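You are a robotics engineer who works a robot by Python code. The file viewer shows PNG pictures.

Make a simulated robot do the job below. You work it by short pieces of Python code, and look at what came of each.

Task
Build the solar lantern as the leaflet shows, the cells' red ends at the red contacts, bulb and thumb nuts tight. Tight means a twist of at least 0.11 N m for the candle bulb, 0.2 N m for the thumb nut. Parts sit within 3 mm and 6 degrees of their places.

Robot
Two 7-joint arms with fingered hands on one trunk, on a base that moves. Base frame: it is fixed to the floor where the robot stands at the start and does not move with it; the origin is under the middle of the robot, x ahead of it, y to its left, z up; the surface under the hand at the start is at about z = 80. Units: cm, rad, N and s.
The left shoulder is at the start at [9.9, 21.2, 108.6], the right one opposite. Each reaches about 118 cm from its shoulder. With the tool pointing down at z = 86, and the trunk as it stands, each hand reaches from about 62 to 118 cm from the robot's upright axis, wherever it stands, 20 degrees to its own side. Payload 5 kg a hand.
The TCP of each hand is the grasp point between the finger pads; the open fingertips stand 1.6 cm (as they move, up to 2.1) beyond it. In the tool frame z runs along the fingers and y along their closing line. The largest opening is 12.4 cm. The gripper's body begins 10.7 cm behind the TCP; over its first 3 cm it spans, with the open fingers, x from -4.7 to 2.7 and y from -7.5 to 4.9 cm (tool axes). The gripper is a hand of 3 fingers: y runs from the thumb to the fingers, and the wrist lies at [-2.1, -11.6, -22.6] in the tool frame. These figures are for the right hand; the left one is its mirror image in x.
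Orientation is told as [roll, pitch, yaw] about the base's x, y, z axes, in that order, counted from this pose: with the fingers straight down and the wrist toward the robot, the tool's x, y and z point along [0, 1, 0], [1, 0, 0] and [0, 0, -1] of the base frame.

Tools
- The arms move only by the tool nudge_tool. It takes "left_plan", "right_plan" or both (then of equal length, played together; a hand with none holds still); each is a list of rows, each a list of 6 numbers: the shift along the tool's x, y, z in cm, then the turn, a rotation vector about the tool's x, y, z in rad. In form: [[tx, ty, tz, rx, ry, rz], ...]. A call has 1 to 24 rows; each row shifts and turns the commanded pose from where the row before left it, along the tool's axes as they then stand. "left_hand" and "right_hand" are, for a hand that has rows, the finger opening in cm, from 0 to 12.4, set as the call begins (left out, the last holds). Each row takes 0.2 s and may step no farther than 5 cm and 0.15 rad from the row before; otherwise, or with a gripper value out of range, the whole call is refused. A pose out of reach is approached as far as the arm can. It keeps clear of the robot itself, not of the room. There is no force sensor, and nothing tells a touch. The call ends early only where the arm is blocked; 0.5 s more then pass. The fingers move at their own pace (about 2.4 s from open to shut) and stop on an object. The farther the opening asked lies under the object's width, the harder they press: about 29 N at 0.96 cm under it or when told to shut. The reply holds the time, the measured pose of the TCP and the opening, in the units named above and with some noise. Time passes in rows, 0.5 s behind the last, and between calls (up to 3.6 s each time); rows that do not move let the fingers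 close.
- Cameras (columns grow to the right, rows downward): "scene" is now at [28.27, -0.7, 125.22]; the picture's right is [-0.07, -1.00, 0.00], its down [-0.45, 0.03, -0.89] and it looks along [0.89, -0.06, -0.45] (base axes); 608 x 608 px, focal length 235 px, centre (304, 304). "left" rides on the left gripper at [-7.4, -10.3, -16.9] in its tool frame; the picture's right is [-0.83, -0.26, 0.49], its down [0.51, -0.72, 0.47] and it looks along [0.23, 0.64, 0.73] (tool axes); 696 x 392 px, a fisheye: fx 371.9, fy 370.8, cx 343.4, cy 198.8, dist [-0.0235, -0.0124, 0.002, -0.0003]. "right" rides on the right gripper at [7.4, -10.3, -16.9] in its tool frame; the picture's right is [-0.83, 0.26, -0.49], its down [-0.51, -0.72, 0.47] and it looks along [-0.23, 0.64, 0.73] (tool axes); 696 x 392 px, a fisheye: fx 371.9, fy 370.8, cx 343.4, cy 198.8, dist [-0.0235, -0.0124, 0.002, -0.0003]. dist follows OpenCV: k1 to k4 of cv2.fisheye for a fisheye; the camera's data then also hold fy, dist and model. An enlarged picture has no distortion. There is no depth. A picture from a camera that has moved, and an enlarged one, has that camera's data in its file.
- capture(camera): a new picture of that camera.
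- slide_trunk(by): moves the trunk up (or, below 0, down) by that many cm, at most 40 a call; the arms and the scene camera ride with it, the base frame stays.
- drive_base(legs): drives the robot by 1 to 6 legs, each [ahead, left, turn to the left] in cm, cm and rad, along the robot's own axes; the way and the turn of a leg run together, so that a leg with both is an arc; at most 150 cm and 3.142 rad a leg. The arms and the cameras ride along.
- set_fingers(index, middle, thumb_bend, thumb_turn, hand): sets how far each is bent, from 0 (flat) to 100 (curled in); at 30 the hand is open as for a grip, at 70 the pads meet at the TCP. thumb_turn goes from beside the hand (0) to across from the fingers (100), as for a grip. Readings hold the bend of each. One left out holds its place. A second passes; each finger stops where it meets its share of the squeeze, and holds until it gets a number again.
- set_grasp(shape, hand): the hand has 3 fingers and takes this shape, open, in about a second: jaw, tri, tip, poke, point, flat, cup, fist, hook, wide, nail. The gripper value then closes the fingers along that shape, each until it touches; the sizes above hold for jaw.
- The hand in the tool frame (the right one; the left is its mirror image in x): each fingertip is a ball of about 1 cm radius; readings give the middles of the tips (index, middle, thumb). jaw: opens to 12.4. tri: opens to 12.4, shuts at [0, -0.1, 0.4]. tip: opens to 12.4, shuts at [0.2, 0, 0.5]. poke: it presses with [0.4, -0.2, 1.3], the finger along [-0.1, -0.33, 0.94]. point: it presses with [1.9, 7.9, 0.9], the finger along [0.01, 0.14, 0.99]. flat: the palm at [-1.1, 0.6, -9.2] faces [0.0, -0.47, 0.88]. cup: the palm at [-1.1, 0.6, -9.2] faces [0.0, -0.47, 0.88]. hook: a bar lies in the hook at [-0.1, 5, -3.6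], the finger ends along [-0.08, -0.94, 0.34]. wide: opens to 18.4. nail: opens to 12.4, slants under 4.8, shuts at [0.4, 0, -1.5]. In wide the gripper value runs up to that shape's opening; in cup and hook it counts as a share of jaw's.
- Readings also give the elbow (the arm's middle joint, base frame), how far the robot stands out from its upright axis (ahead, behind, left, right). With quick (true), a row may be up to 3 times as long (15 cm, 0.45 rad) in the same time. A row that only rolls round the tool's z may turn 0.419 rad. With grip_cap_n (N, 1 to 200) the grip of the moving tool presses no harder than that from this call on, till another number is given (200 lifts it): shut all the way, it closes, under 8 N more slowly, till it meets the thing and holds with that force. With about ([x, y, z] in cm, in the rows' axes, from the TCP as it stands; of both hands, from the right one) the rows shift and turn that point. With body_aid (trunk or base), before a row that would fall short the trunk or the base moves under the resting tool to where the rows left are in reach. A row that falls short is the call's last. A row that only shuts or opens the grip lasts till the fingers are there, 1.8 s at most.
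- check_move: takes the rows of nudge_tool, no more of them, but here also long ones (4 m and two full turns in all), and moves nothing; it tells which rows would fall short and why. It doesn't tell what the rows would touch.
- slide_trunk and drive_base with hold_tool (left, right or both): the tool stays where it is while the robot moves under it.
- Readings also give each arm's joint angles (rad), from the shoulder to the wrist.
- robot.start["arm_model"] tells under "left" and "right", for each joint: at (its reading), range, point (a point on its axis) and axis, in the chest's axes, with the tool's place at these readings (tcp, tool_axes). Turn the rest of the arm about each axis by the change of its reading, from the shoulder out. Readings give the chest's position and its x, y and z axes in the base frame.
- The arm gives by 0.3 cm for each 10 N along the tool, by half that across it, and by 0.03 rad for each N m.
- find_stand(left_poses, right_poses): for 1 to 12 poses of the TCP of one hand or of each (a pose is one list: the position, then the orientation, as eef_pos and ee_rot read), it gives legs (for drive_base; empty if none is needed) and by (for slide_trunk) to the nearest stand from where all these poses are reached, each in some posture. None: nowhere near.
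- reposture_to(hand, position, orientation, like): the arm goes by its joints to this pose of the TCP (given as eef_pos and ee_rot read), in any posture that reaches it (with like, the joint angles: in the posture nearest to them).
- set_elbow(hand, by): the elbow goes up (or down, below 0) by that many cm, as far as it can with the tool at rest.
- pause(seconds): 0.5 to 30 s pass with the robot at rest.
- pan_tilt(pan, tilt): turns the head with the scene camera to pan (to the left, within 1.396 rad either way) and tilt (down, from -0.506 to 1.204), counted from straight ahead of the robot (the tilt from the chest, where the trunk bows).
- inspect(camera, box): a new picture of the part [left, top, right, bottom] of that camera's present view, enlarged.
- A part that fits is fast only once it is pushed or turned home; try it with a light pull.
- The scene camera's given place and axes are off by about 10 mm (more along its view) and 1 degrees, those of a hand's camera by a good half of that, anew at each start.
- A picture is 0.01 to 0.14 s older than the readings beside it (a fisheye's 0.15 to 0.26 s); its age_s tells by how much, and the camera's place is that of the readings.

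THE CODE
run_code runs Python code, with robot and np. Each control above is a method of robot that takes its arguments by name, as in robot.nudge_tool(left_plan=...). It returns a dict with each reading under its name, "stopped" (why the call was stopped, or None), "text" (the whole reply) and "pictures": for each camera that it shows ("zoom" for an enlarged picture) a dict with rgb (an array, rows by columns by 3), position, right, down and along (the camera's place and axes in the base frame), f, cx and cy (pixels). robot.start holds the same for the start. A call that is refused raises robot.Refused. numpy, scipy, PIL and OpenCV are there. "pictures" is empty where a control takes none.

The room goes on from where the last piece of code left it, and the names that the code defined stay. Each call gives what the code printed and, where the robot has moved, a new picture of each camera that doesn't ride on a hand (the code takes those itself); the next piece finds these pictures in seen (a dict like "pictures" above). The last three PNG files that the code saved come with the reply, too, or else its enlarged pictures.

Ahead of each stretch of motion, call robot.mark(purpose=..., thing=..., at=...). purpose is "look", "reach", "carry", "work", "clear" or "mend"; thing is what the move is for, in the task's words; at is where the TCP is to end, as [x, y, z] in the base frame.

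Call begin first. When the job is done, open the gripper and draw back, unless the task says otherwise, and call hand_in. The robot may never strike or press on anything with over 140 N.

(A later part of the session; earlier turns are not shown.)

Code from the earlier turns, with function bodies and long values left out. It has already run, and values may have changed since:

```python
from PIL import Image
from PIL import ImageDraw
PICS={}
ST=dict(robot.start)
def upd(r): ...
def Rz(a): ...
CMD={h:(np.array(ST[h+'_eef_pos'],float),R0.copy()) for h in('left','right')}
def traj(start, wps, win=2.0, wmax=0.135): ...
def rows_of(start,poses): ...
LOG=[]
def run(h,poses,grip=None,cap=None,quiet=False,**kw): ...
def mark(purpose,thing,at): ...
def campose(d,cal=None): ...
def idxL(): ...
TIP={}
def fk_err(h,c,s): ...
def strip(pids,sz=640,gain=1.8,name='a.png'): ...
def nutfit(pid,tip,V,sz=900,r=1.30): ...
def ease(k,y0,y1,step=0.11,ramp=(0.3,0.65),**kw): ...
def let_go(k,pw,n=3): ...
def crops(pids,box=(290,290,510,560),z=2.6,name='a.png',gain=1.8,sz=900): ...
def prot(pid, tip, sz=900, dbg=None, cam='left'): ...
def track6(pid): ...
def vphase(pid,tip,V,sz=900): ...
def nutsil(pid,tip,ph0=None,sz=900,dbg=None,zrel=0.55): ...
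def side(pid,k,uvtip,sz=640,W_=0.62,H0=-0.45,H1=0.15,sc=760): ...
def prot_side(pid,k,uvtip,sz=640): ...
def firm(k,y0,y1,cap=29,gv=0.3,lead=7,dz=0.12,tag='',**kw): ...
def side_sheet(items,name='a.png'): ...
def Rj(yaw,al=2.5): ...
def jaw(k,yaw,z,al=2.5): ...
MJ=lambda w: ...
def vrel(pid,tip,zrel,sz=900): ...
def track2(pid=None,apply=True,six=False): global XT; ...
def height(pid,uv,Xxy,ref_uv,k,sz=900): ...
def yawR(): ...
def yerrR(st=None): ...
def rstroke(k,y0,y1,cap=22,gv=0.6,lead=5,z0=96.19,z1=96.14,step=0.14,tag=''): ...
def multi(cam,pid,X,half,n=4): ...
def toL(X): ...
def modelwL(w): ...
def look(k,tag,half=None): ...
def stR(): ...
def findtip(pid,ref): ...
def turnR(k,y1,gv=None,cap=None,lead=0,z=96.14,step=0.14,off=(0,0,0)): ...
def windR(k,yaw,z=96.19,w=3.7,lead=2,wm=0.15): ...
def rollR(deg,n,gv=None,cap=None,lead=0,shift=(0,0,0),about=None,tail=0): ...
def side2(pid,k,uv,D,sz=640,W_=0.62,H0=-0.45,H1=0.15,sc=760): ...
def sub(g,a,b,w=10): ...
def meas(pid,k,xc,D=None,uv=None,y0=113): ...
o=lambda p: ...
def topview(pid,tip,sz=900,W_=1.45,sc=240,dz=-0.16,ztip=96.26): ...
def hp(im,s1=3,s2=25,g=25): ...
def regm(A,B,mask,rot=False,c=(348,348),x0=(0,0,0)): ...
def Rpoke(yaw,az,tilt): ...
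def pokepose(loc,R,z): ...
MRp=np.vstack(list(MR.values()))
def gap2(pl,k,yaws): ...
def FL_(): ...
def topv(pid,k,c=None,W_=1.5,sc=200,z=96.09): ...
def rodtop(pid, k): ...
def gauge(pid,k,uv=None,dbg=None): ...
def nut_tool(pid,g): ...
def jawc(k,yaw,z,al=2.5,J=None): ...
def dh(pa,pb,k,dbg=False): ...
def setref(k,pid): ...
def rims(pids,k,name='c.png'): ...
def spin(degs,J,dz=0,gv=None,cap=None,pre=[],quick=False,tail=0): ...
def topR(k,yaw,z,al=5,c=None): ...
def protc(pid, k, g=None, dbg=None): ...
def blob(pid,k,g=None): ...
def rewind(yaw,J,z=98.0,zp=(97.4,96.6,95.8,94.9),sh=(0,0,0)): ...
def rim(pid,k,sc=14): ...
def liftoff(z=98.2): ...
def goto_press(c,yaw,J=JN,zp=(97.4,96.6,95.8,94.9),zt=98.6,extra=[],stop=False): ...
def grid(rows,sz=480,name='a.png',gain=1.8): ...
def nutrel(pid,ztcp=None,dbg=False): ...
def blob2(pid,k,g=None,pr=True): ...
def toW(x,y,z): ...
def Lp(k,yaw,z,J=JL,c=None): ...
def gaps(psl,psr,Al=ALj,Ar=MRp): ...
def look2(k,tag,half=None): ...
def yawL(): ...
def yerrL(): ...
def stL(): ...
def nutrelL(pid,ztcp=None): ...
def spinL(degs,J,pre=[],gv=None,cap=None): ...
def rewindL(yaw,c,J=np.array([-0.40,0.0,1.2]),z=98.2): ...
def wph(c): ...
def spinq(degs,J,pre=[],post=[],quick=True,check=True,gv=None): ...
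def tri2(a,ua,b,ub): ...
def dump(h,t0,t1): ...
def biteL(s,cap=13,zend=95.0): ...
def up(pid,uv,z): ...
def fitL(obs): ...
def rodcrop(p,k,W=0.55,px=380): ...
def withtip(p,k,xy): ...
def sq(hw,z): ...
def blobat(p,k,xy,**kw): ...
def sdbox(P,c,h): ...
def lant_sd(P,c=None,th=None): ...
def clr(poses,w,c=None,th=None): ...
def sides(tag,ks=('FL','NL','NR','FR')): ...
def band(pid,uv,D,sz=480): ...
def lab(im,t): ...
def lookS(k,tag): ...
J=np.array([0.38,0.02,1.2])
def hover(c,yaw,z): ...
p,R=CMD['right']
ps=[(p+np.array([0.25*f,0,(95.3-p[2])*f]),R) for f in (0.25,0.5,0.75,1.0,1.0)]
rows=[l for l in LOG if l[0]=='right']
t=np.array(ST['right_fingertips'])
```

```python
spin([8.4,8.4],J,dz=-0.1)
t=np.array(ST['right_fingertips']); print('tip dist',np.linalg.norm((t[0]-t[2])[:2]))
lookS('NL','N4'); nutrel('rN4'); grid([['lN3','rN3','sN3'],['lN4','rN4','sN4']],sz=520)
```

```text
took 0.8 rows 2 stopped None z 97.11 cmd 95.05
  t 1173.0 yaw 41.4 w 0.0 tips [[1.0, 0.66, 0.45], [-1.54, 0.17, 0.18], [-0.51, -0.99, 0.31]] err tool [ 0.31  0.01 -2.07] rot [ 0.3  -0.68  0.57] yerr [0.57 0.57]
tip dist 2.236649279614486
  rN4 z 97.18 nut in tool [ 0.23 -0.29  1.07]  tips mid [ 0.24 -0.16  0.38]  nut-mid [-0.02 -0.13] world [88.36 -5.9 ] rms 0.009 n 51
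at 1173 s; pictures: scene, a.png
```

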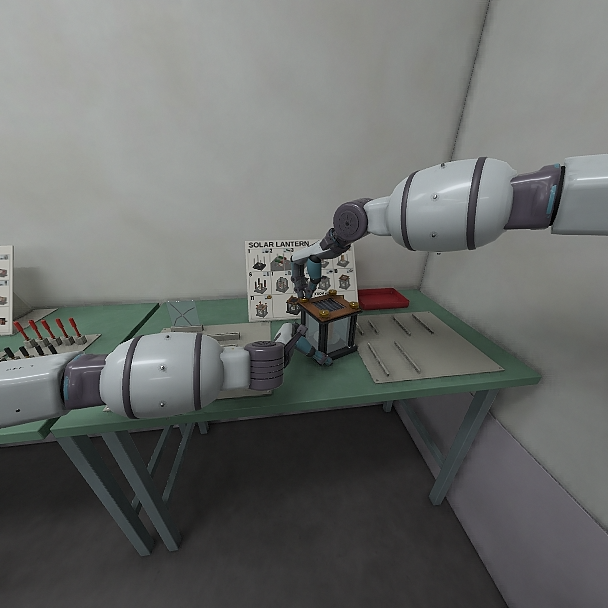

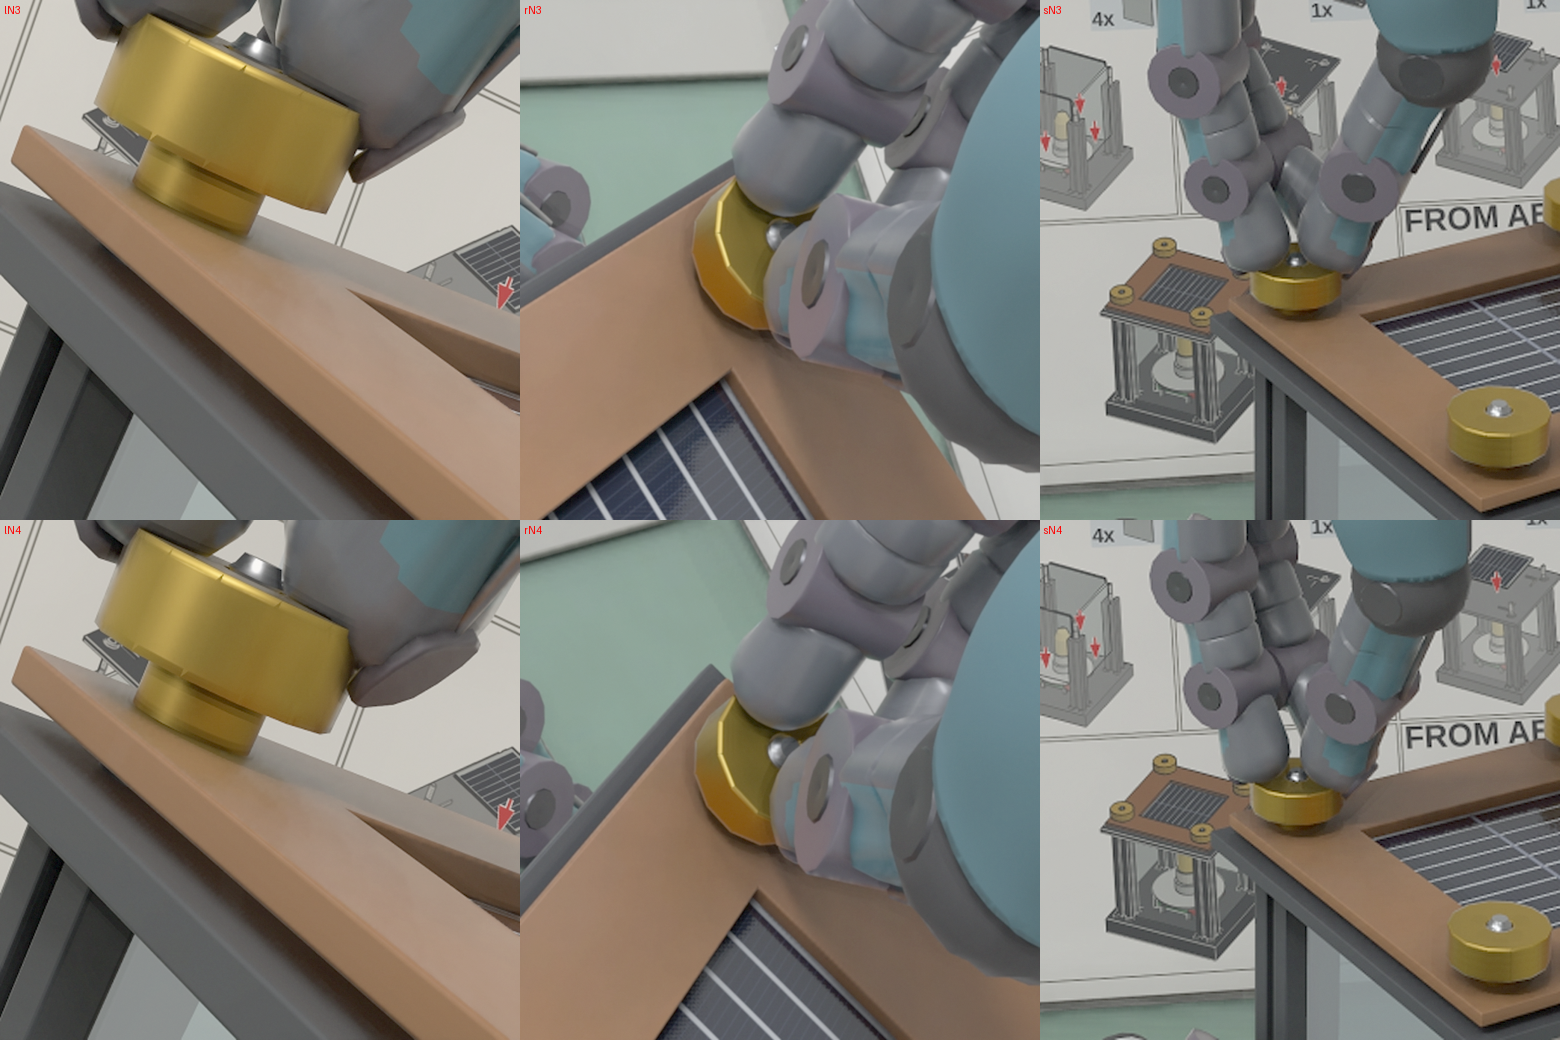

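```python
spin([8.4,8.4],J,dz=0)
t=np.array(ST['right_fingertips']); print('tip dist',np.linalg.norm((t[0]-t[2])[:2]))
lookS('NL','N5'); nutrel('rN5'); grid([['lN4','rN4','sN4'],['lN5','rN5','sN5']],sz=520)
```

```text
took 0.8 rows 2 stopped None z 97.03 cmd 95.05
  t 1173.8 yaw 24.6 w 0.0 tips [[0.98, 0.59, 0.41], [-1.51, 0.32, 0.31], [-0.65, -0.98, 0.25]] err tool [ 0.13  0.14 -1.92] rot [ 0.19 -0.73  0.95] yerr [0.95 0.89]
tip dist 2.263139412409231
  rN5 z 97.01 nut in tool [ 0.2  -0.39  0.89]  tips mid [ 0.16 -0.2   0.33]  nut-mid [ 0.03 -0.2 ] world [88.22 -6.04] rms 0.008 n 49
at 1174 s; pictures: scene, a.png
```

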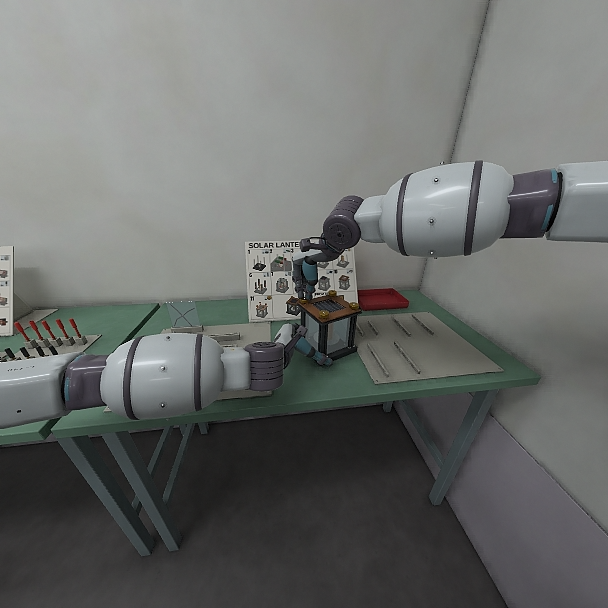

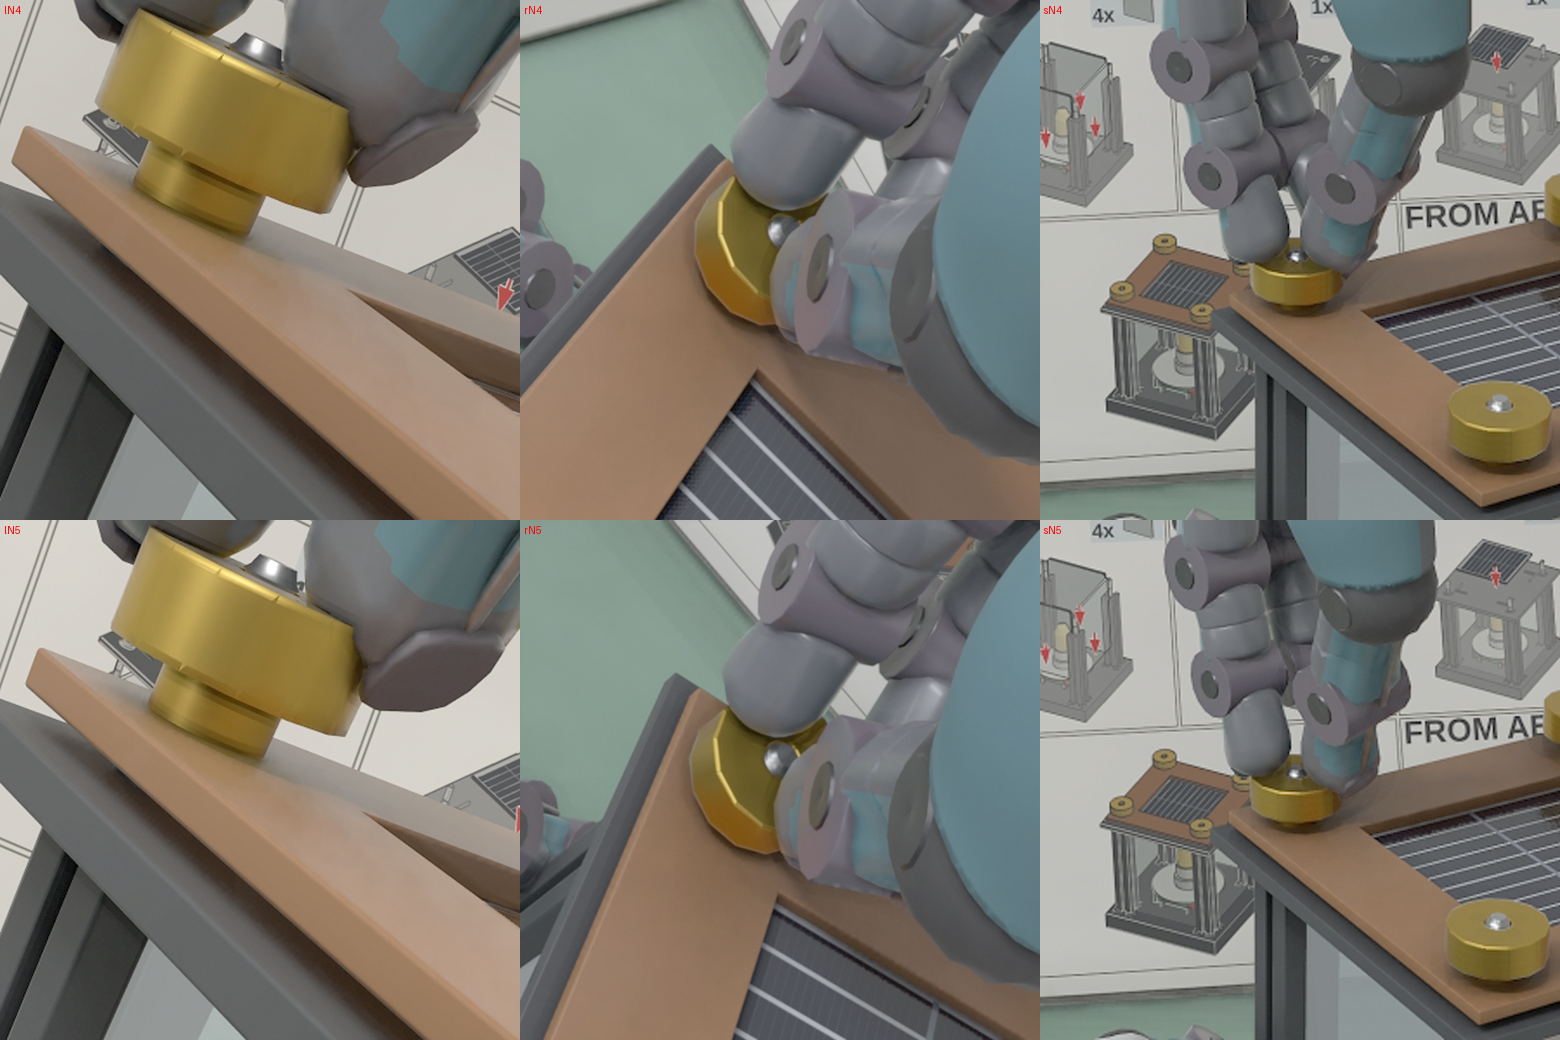

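```python
print([k for k in PICS if k.startswith('lS')][-16:])
sides('Z')
grid([['lSZFL','lSZNL'],['lSZNR','lSZFR']],sz=640)
for k in TIP: print(k,np.linalg.norm((TIP[k]-campose(PICS['lSZ'+k])[0])[:2]), campose(PICS['lSZ'+k])[0])
```

```text
['lSt', 'lSt2', 'lSt3', 'lS', 'lS2', 'lS0FL', 'lS0NL', 'lS0NR', 'lS0FR', 'lS1FL', 'lS1NL', 'lS1NR', 'lS1FR']
NL 18.720080970606627 [69.403 -4.671 96.907]
NR 11.253731086971651 [69.403 -4.671 96.907]
FL 25.26684021706198 [69.403 -4.671 96.907]
FR 20.362176857751344 [69.403 -4.671 96.907]
at 1174 s; pictures: a.png
```

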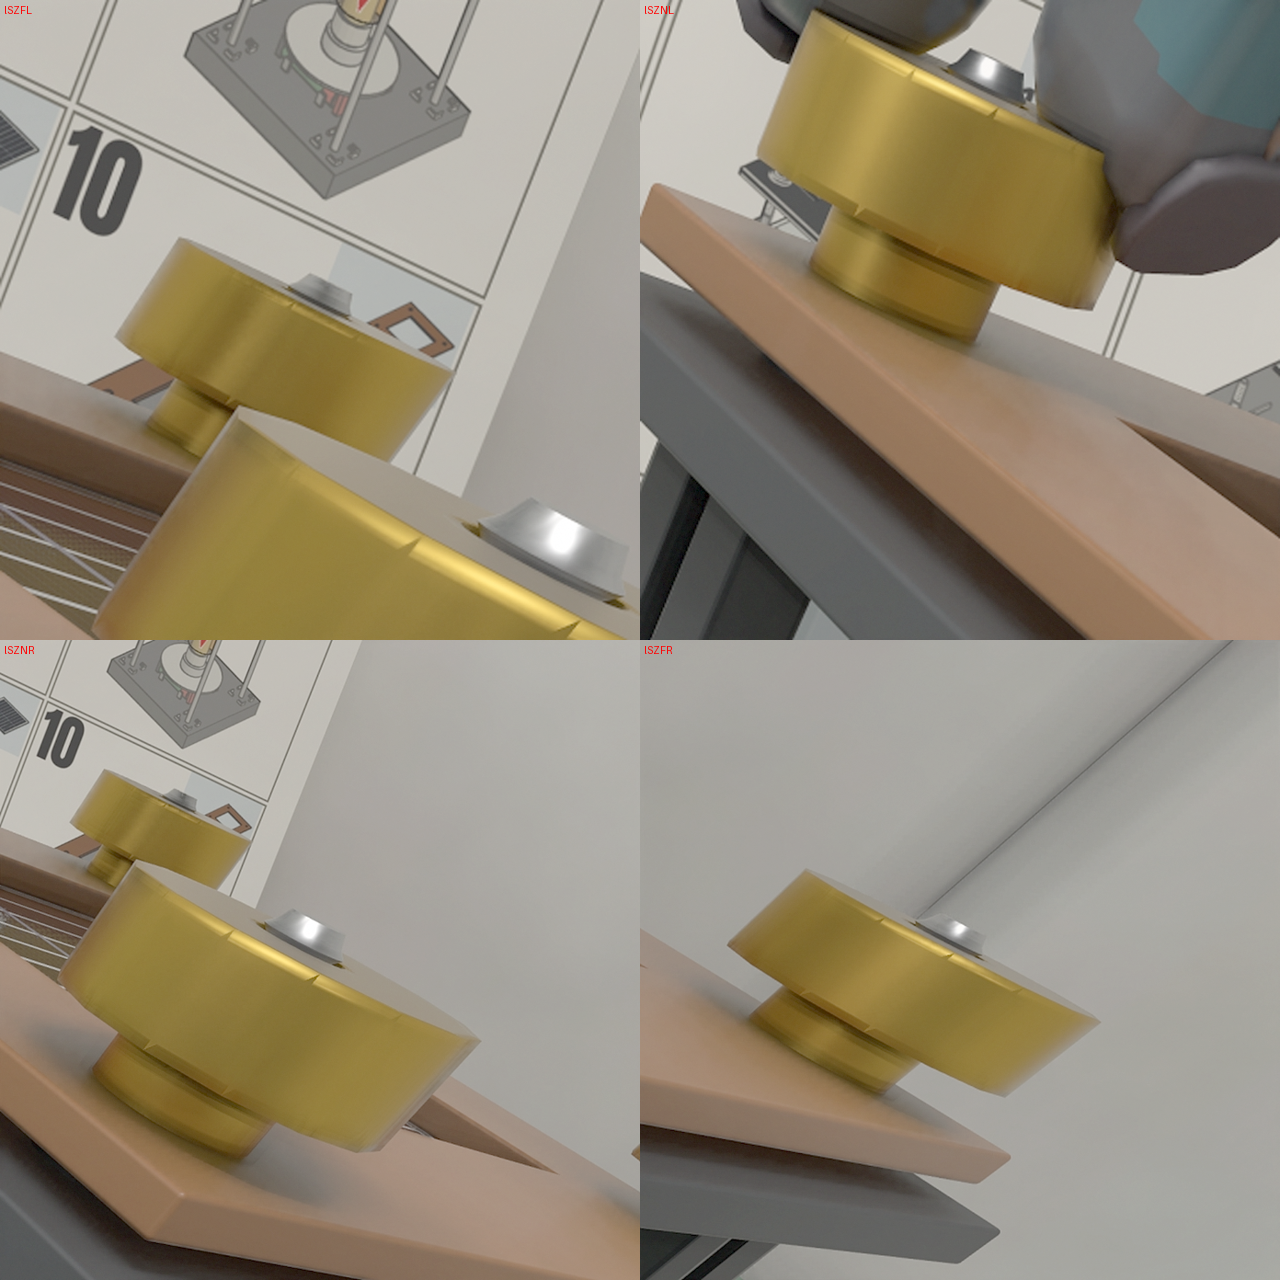

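```python
UVZ=dict(FL=(327,282),NL=(358,60),NR=(318,280),FR=(318,282))
def bands(tag,UV,name='a.png'):
    ims=[]
    for k in ('FL','NL','NR','FR'):
        pid='lS'+tag+k; D=np.linalg.norm((TIP[k]-campose(PICS[pid])[0])[:2])
        im=np.clip(band(pid,UV[k],D,sz=640),0,255); im=Image.fromarray((255*(im/255.)**(1/1.6)).astype(np.uint8)); ImageDraw.Draw(im).text((4,4),pid,fill=(255,0,0)); ims.append(np.array(im))
    Image.fromarray(np.vstack([np.hstack(ims[:2]),np.hstack(ims[2:])])).save(name)
bands('Z',UVZ)
```

```text
at 1174 s; pictures: a.png
```

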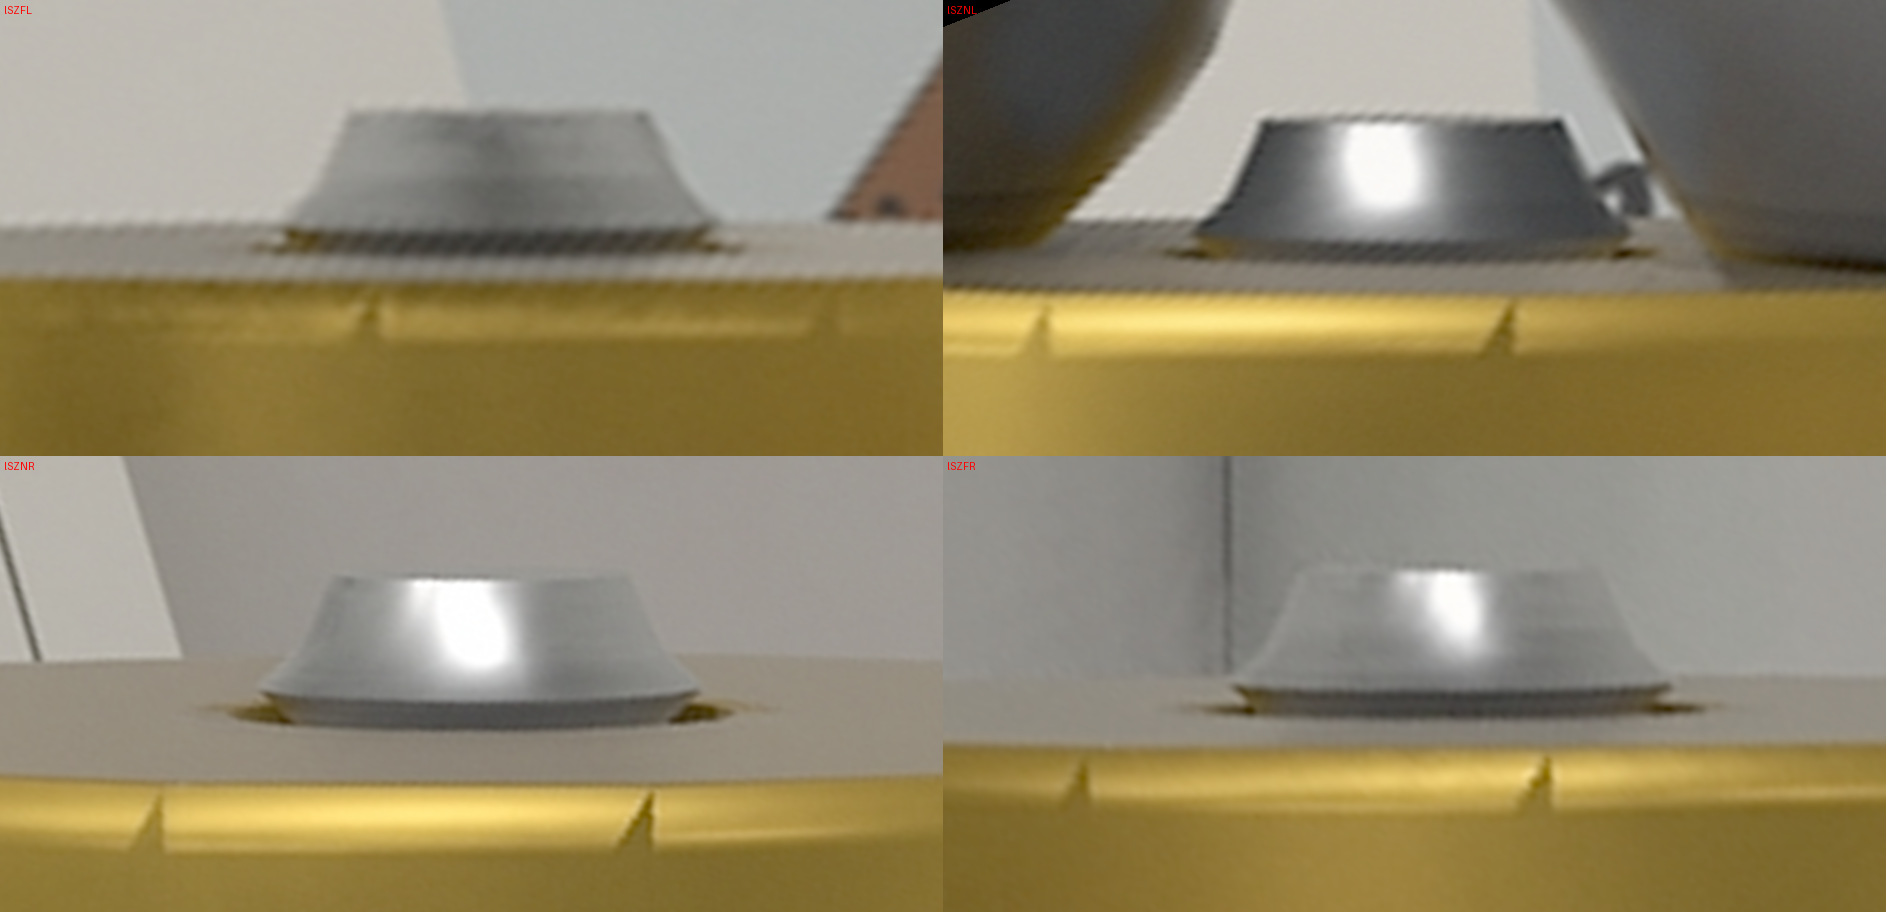

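```python
y0=np.mean([yerrR(upd(robot.capture(camera='right')) if False else ST) for _ in range(1)],0)
p0,R_0=CMD['right']
ps=[(np.r_[p0[:2],z_],R_0) for z_ in (95.9,96.9,97.8,98.4)]
mark('clear','thumb nut',ps[-1][0]); run('right',ps,grip=1.0,quiet=True); stR()
print('spring-back',(y0-yerrR()).round(2),'-> Nm',((y0-yerrR())/1.72).round(2))
lookS('NL','N6'); nutrel('rN6'); sides('Y')
grid([['lN5','lN6','rN6'],['lSYNL','lSYFL','lSYNR']],sz=640)
```

```text
t 1175.0 yaw 24.6 w 1.14 tips [[0.9, 1.5, 0.51], [-1.5, 1.5, 0.41], [0.05, -1.75, 0.46]] err tool [ 0.   -0.12  0.09] rot [-0.26  0.27 -0.22] yerr [-0.22 -0.15]
spring-back [1.17 1.05] -> Nm [0.68 0.61]
  rN6 z 98.27 nut in tool [ 0.18 -0.42  2.16]  tips mid [ 0.48 -0.12  0.48]  nut-mid [-0.29 -0.29] world [88.27 -6.14] rms 0.012 n 50
at 1175 s; pictures: scene, a.png
```

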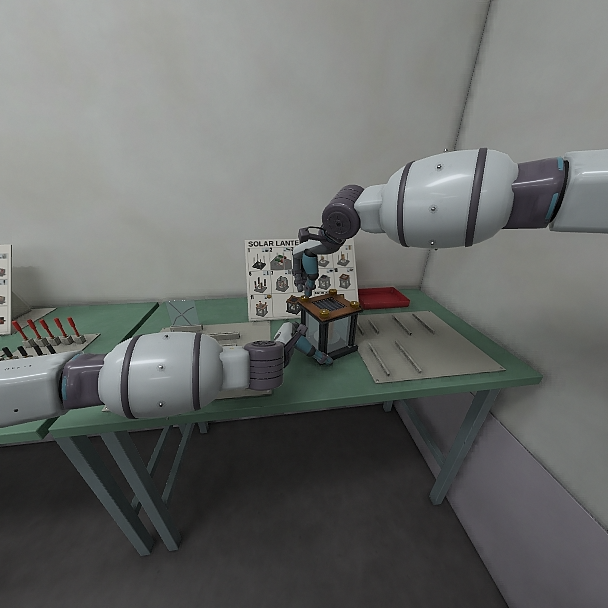

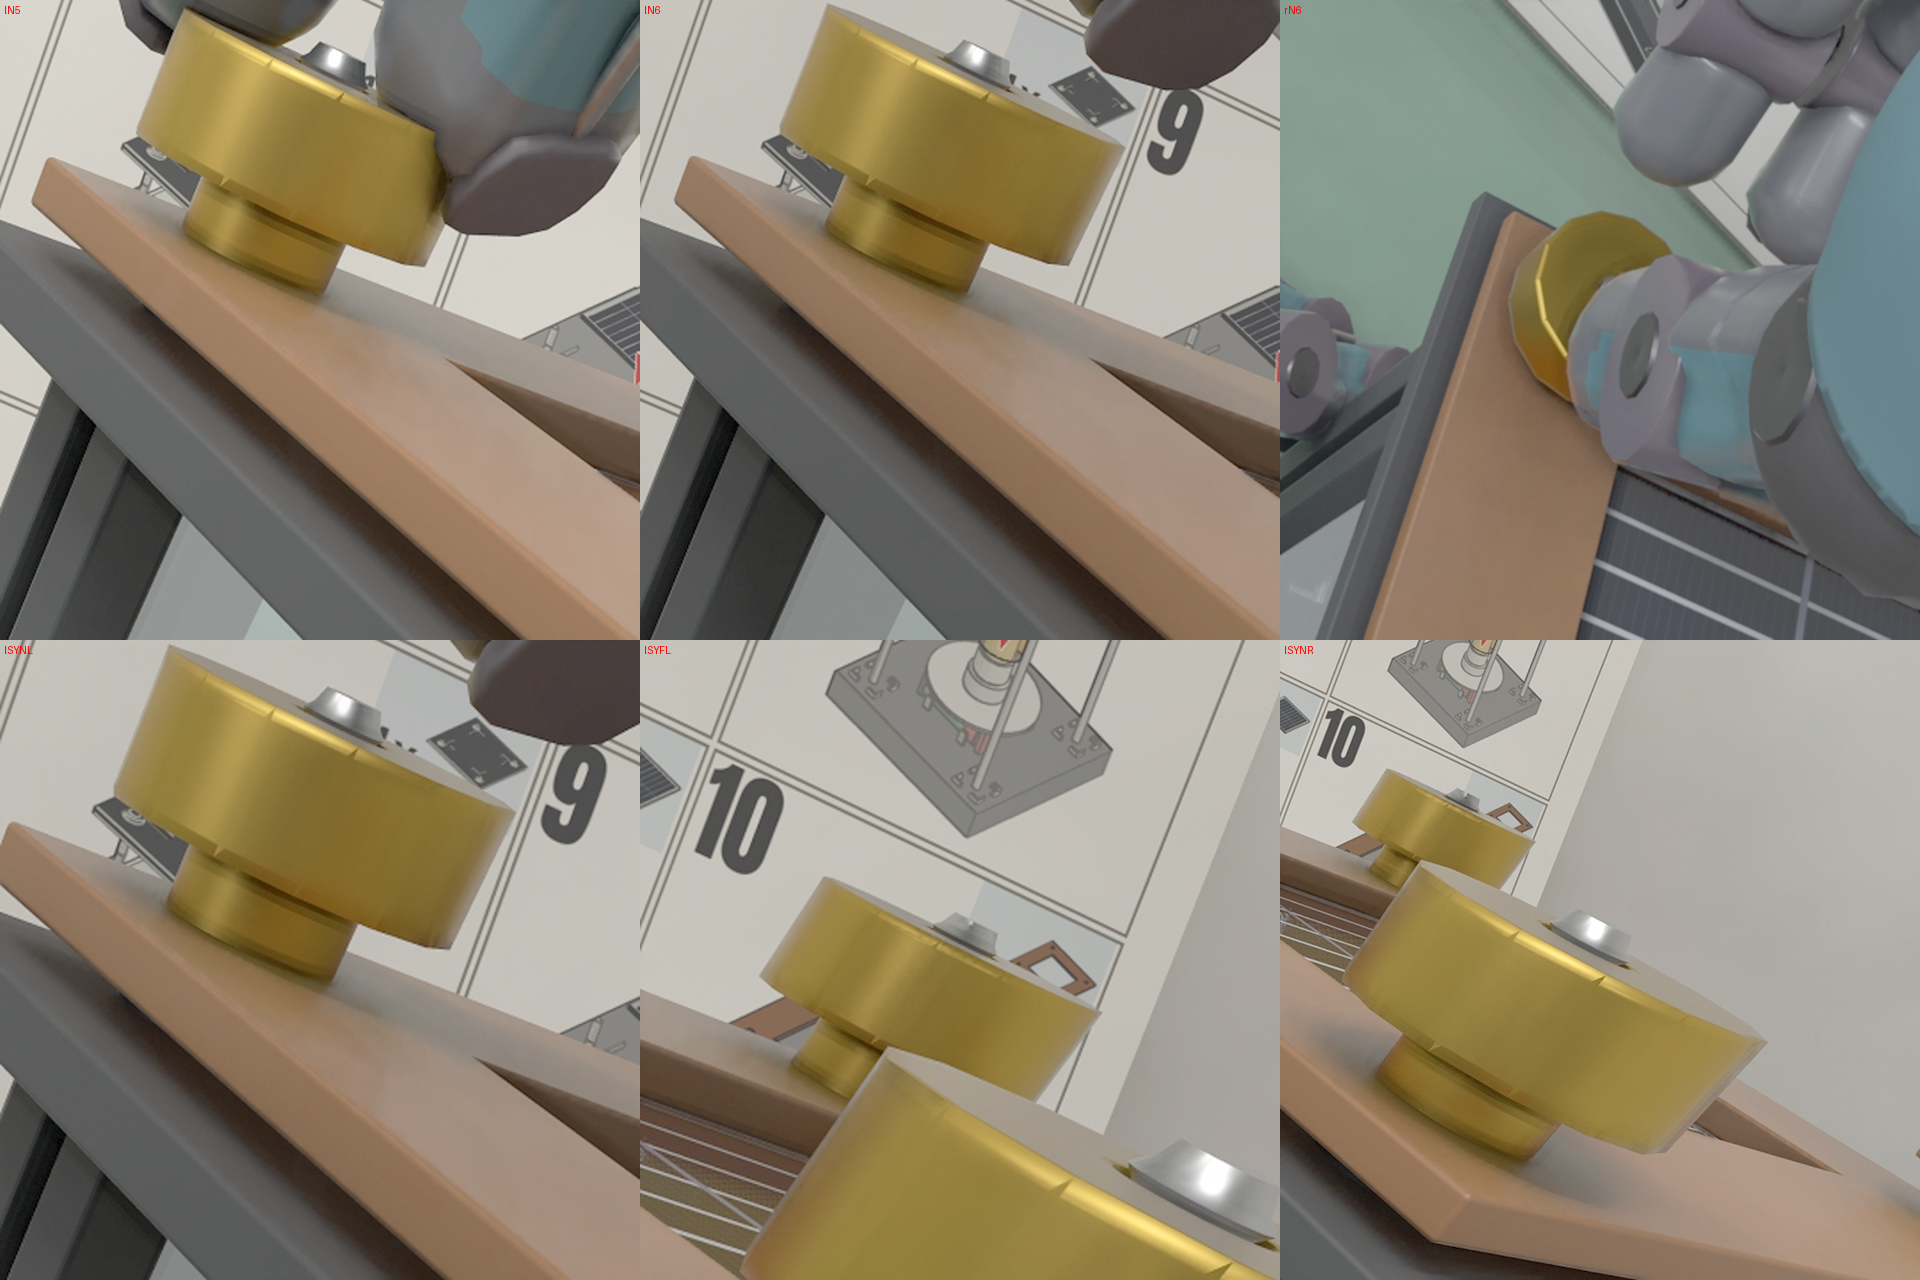

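```python
UVY=dict(FL=(330,281),NL=(352,58),NR=(322,280),FR=(320,282))
bands('Y',UVY)
```

```text
at 1175 s; pictures: a.png
```

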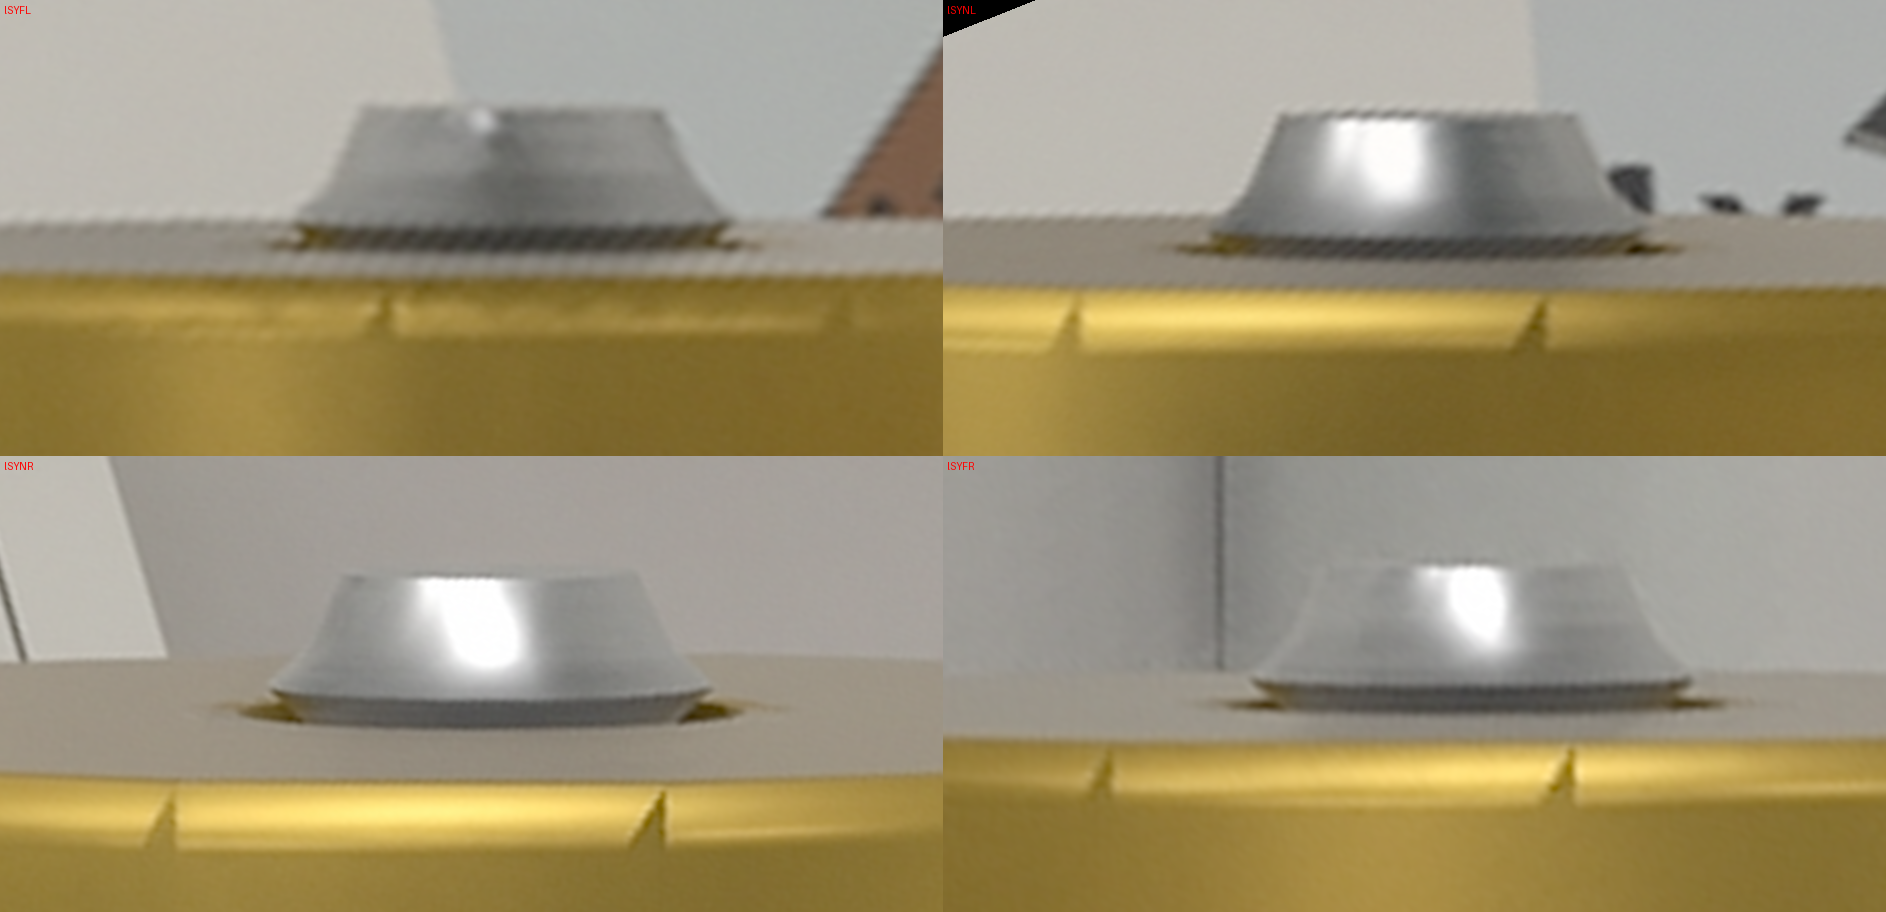

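```python
pe,R=hover(TIP['FL']+np.array([0.3,0.1,0]),75,98.2)
p0,R_0=CMD['right']
ps=traj(CMD['right'],[(np.r_[(p0[:2]+pe[:2])/2,98.9],Rj(50,5),2.2,0.145),(pe,R,2.2,0.145)],win=1.5)
st=[(np.r_[pe[:2],z_],R) for z_ in (97,95.3)]
Rm=R
for a in range(6):
    Rm=Rz(np.radians(-8.4))@Rm; st.append((np.r_[TIP['FL'][:2]+0.3-(Rm@J)[:2],95.3],Rm))
print(len(ps)); r=robot.check_move(right_plan=rows_of(CMD['right'],ps+st)); print(r['text'][:400])
print(gaps([CMD['left']],ps+st))
for p,R_ in (ps[-1],st[3],st[-1]):
    X=p+MRp@R_.T; print([ (z0,round(float(X[(X[:,2]>=z0)&(X[:,2]<z0+5),0].max()),1)) for z0 in (95,100,105,110,115)])
```

```text
8
every row is in reach
right fingertips at the last pose, as now bent (base frame): [[93.8, -13.6, 94.8], [94.8, -15.8, 94.9], [91.3, -15.6, 94.7]]
[8.7, 10.0, 10.9, 11.7, 12.3, 12.7, 13.2, 13.4, 12.4, 11.2, 11.3, 11.6, 11.9, 12.2, 12.5, 12.4]
[(95, 96.8), (100, 96.9), (105, 98.7), (110, 98.7), (115, 97.5)]
[(95, 97.8), (100, 98.4), (105, 99.1), (110, 92.9), (115, 93.7)]
[(95, 98.3), (100, 98.2), (105, 98.4), (110, 87.7), (115, 87.3)]
at 1175 s; pictures: scene
```

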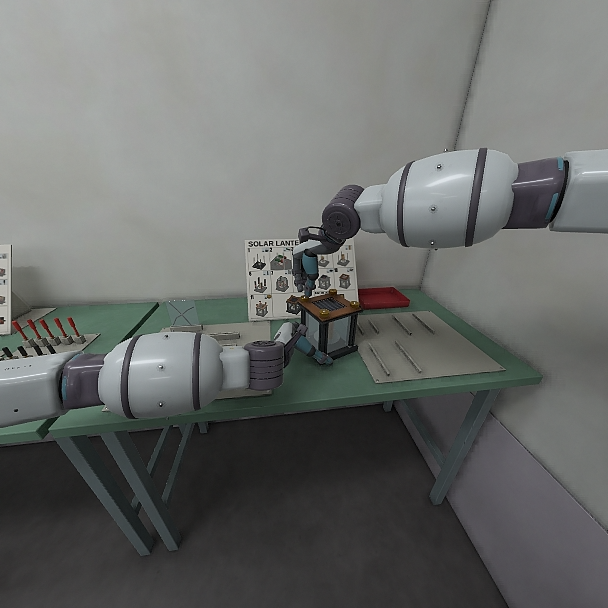

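```python
mark('reach','thumb nut',pe); run('right',ps); stR()
lookS('FL','F0'); nutrel('rF0'); strip(['lF0','rF0','sF0'],sz=520)
```

```text
right t 1177.8 pos [ 93.12 -15.21  98.16] err [-0.009 -0.163 -0.04 ] rot err(deg) [-0.136  0.214 -0.157] w 1.06 stopped None
  t 1177.8 yaw 75.0 w 1.06 tips [[0.9, 1.5, 0.51], [-1.5, 1.5, 0.41], [0.04, -1.57, 0.44]] err tool [-0.   -0.17  0.06] rot [-0.17  0.11 -0.13] yerr [-0.13 -0.16]
  rF0 z 98.17 nut in tool [ 0.45 -0.16  2.08]  tips mid [ 0.47 -0.04  0.48]  nut-mid [-0.02 -0.12] world [ 92.7  -14.92] rms 0.012 n 70
at 1178 s; pictures: scene, a.png
```

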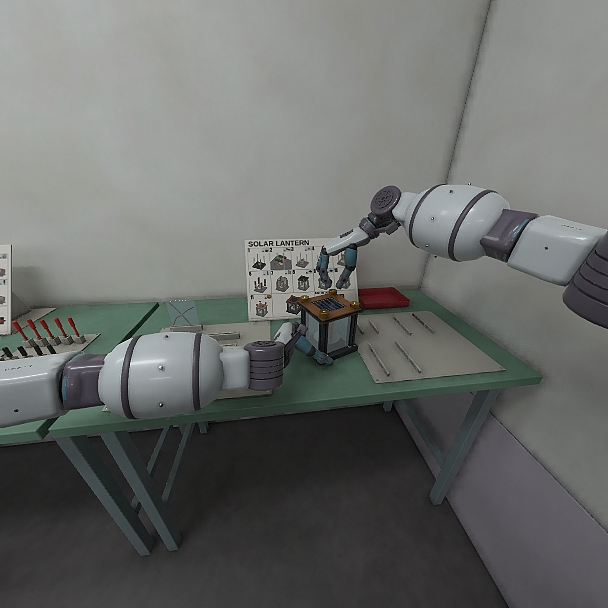

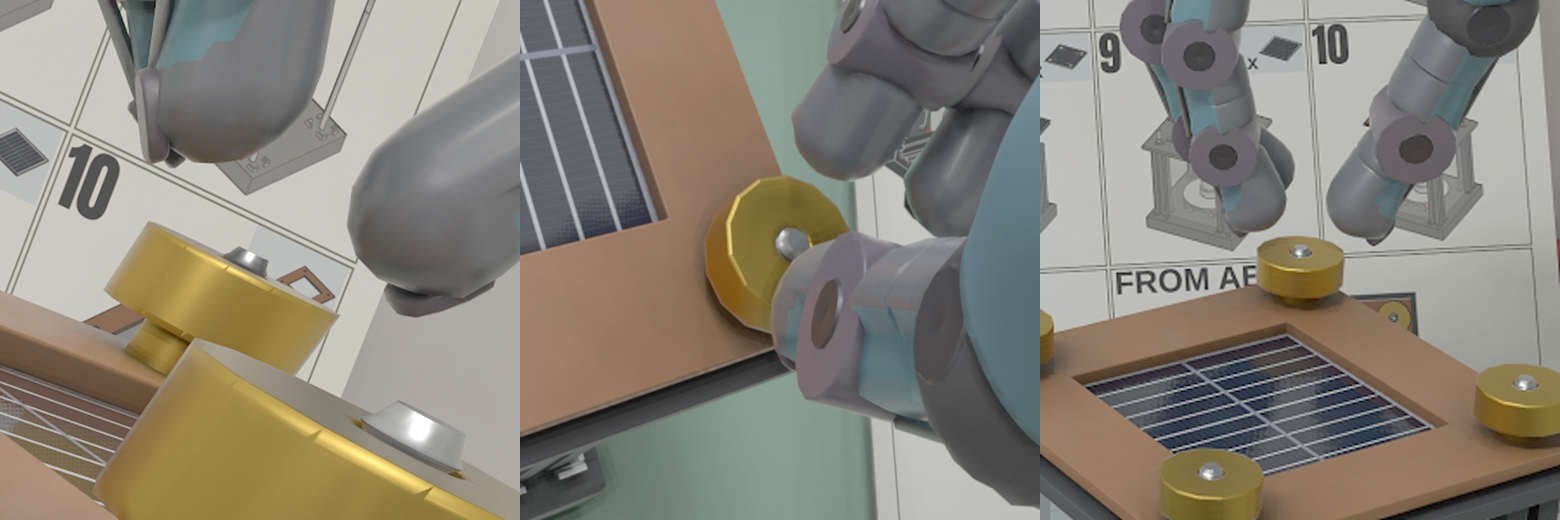

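```python
p,R=CMD['right']; sh=(R@np.array([0.03,-0.15,0]))[:2]; q=p[:2]+sh
ps=[(np.r_[q,z_],R) for z_ in (97.8,97.1,96.5)]
mark('reach','thumb nut',[*q,97.2]); run('right',ps); stR()
lookS('FL','F1'); T,_w=nutrel('rF1'); t=np.array(ST['right_fingertips']); off=(T-(t[0]+t[2])/2)[:2]
if np.linalg.norm(off)<0.25:
    p,R=CMD['right']
    ps=[(p+np.array([0.22*f,0,(95.3-p[2])*f]),R) for f in (0.25,0.5,0.75,1.0,1.0)]
    mark('work','thumb nut',[*p[:2],97.1]); run('right',ps,grip=0.0,cap=22); stR()
    t=np.array(ST['right_fingertips']); print('tip dist',np.linalg.norm((t[0]-t[2])[:2]))
lookS('FL','F2'); nutrel('rF2'); grid([['lF1','rF1','sF1'],['lF2','rF2','sF2']],sz=520)
```

```text
right t 1178.9 pos [ 93.   -15.27  97.05] err [-0.061 -0.086  0.55 ] rot err(deg) [ 0.166  0.014 -0.224] w 1.05 stopped None
  t 1178.9 yaw 75.0 w 1.05 tips [[0.78, 1.47, 0.55], [-1.5, 1.5, 0.41], [0.04, -1.57, 0.44]] err tool [-0.02 -0.12 -0.67] rot [ 0.27 -0.14 -0.15] yerr [-0.15 -0.22]
  rF1 z 97.25 nut in tool [0.44 0.16 1.18]  tips mid [ 0.41 -0.05  0.5 ]  nut-mid [0.03 0.21] world [ 92.66 -14.85] rms 0.011 n 71
right t 1180.1 pos [ 93.2  -15.13  97.19] err [-0.081  0.054  1.89 ] rot err(deg) [ 0.76  -0.205 -0.229] w 0.54 stopped None
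  t 1180.1 yaw 75.0 w 0.54 tips [[0.96, 1.12, 0.55], [-1.53, 0.93, 0.36], [0.04, -1.73, 0.37]] err tool [ 0.28  0.06 -1.73] rot [ 0.61 -0.17 -0.28] yerr [-0.28 -0.23]
tip dist 2.994812181089158
  rF2 z 97.22 nut in tool [ 0.5  -0.18  1.12]  tips mid [ 0.5  -0.3   0.46]  nut-mid [0.   0.12] world [ 92.67 -14.81] rms 0.011 n 68
at 1180 s; pictures: scene, a.png
```

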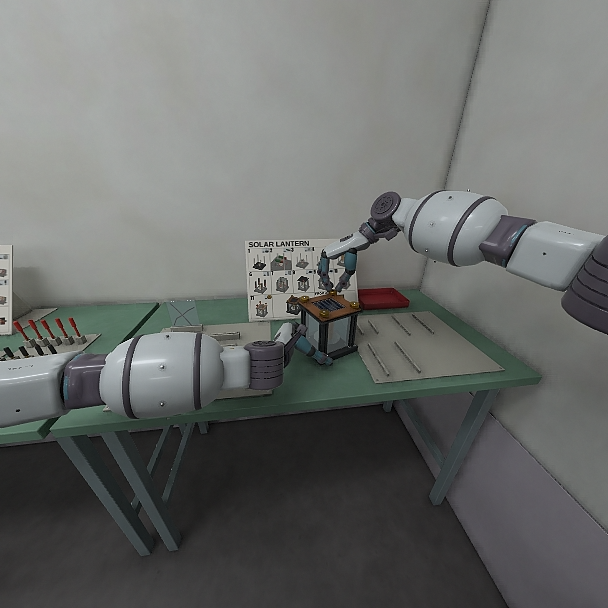

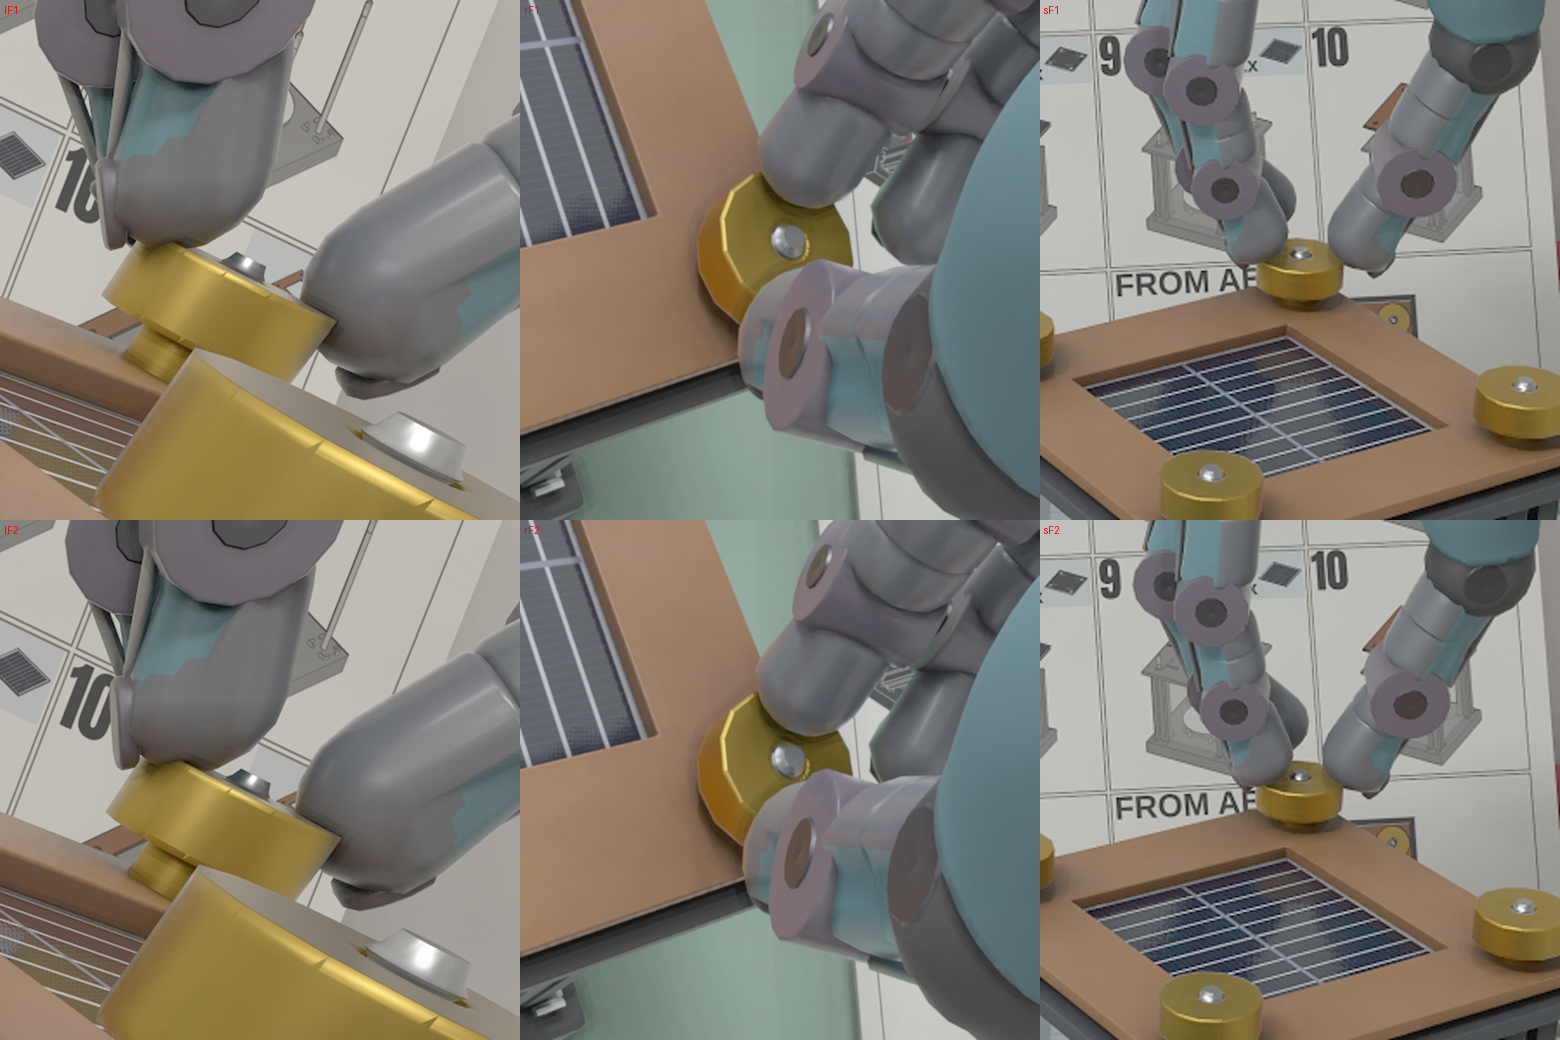

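```python
p,R=CMD['right']; sh=(R@np.array([0.0,0.12,0]))[:2]; q=p[:2]+sh+np.array([-0.2,0])
ps=[(np.r_[q,z_],R) for z_ in (96.2,96.9,96.9)]
mark('mend','thumb nut',[*q,97.2]); run('right',ps); stR()
t=np.array(ST['right_fingertips']); print('tip dist',np.linalg.norm((t[0]-t[2])[:2]))
lookS('FL','F3'); nutrel('rF3'); strip(['lF3','rF3','sF3'],sz=520)
```

```text
right t 1181.2 pos [ 93.14 -15.11  97.33] err [ 0.028 -0.042  0.43 ] rot err(deg) [-0.03  -0.051 -0.177] w 0.45 stopped None
  t 1181.2 yaw 75.0 w 0.45 tips [[0.95, 0.82, 0.52], [-1.46, 0.67, 0.38], [0.01, -0.89, 0.22]] err tool [ 0.09 -0.03 -0.4 ] rot [-0.02  0.01 -0.22] yerr [-0.22 -0.18]
tip dist 1.951332877804297
  rF3 z 97.24 nut in tool [ 0.52 -0.12  1.15]  tips mid [ 0.48 -0.04  0.37]  nut-mid [ 0.04 -0.09] world [ 92.58 -14.9 ] rms 0.012 n 76
at 1181 s; pictures: scene, a.png
```

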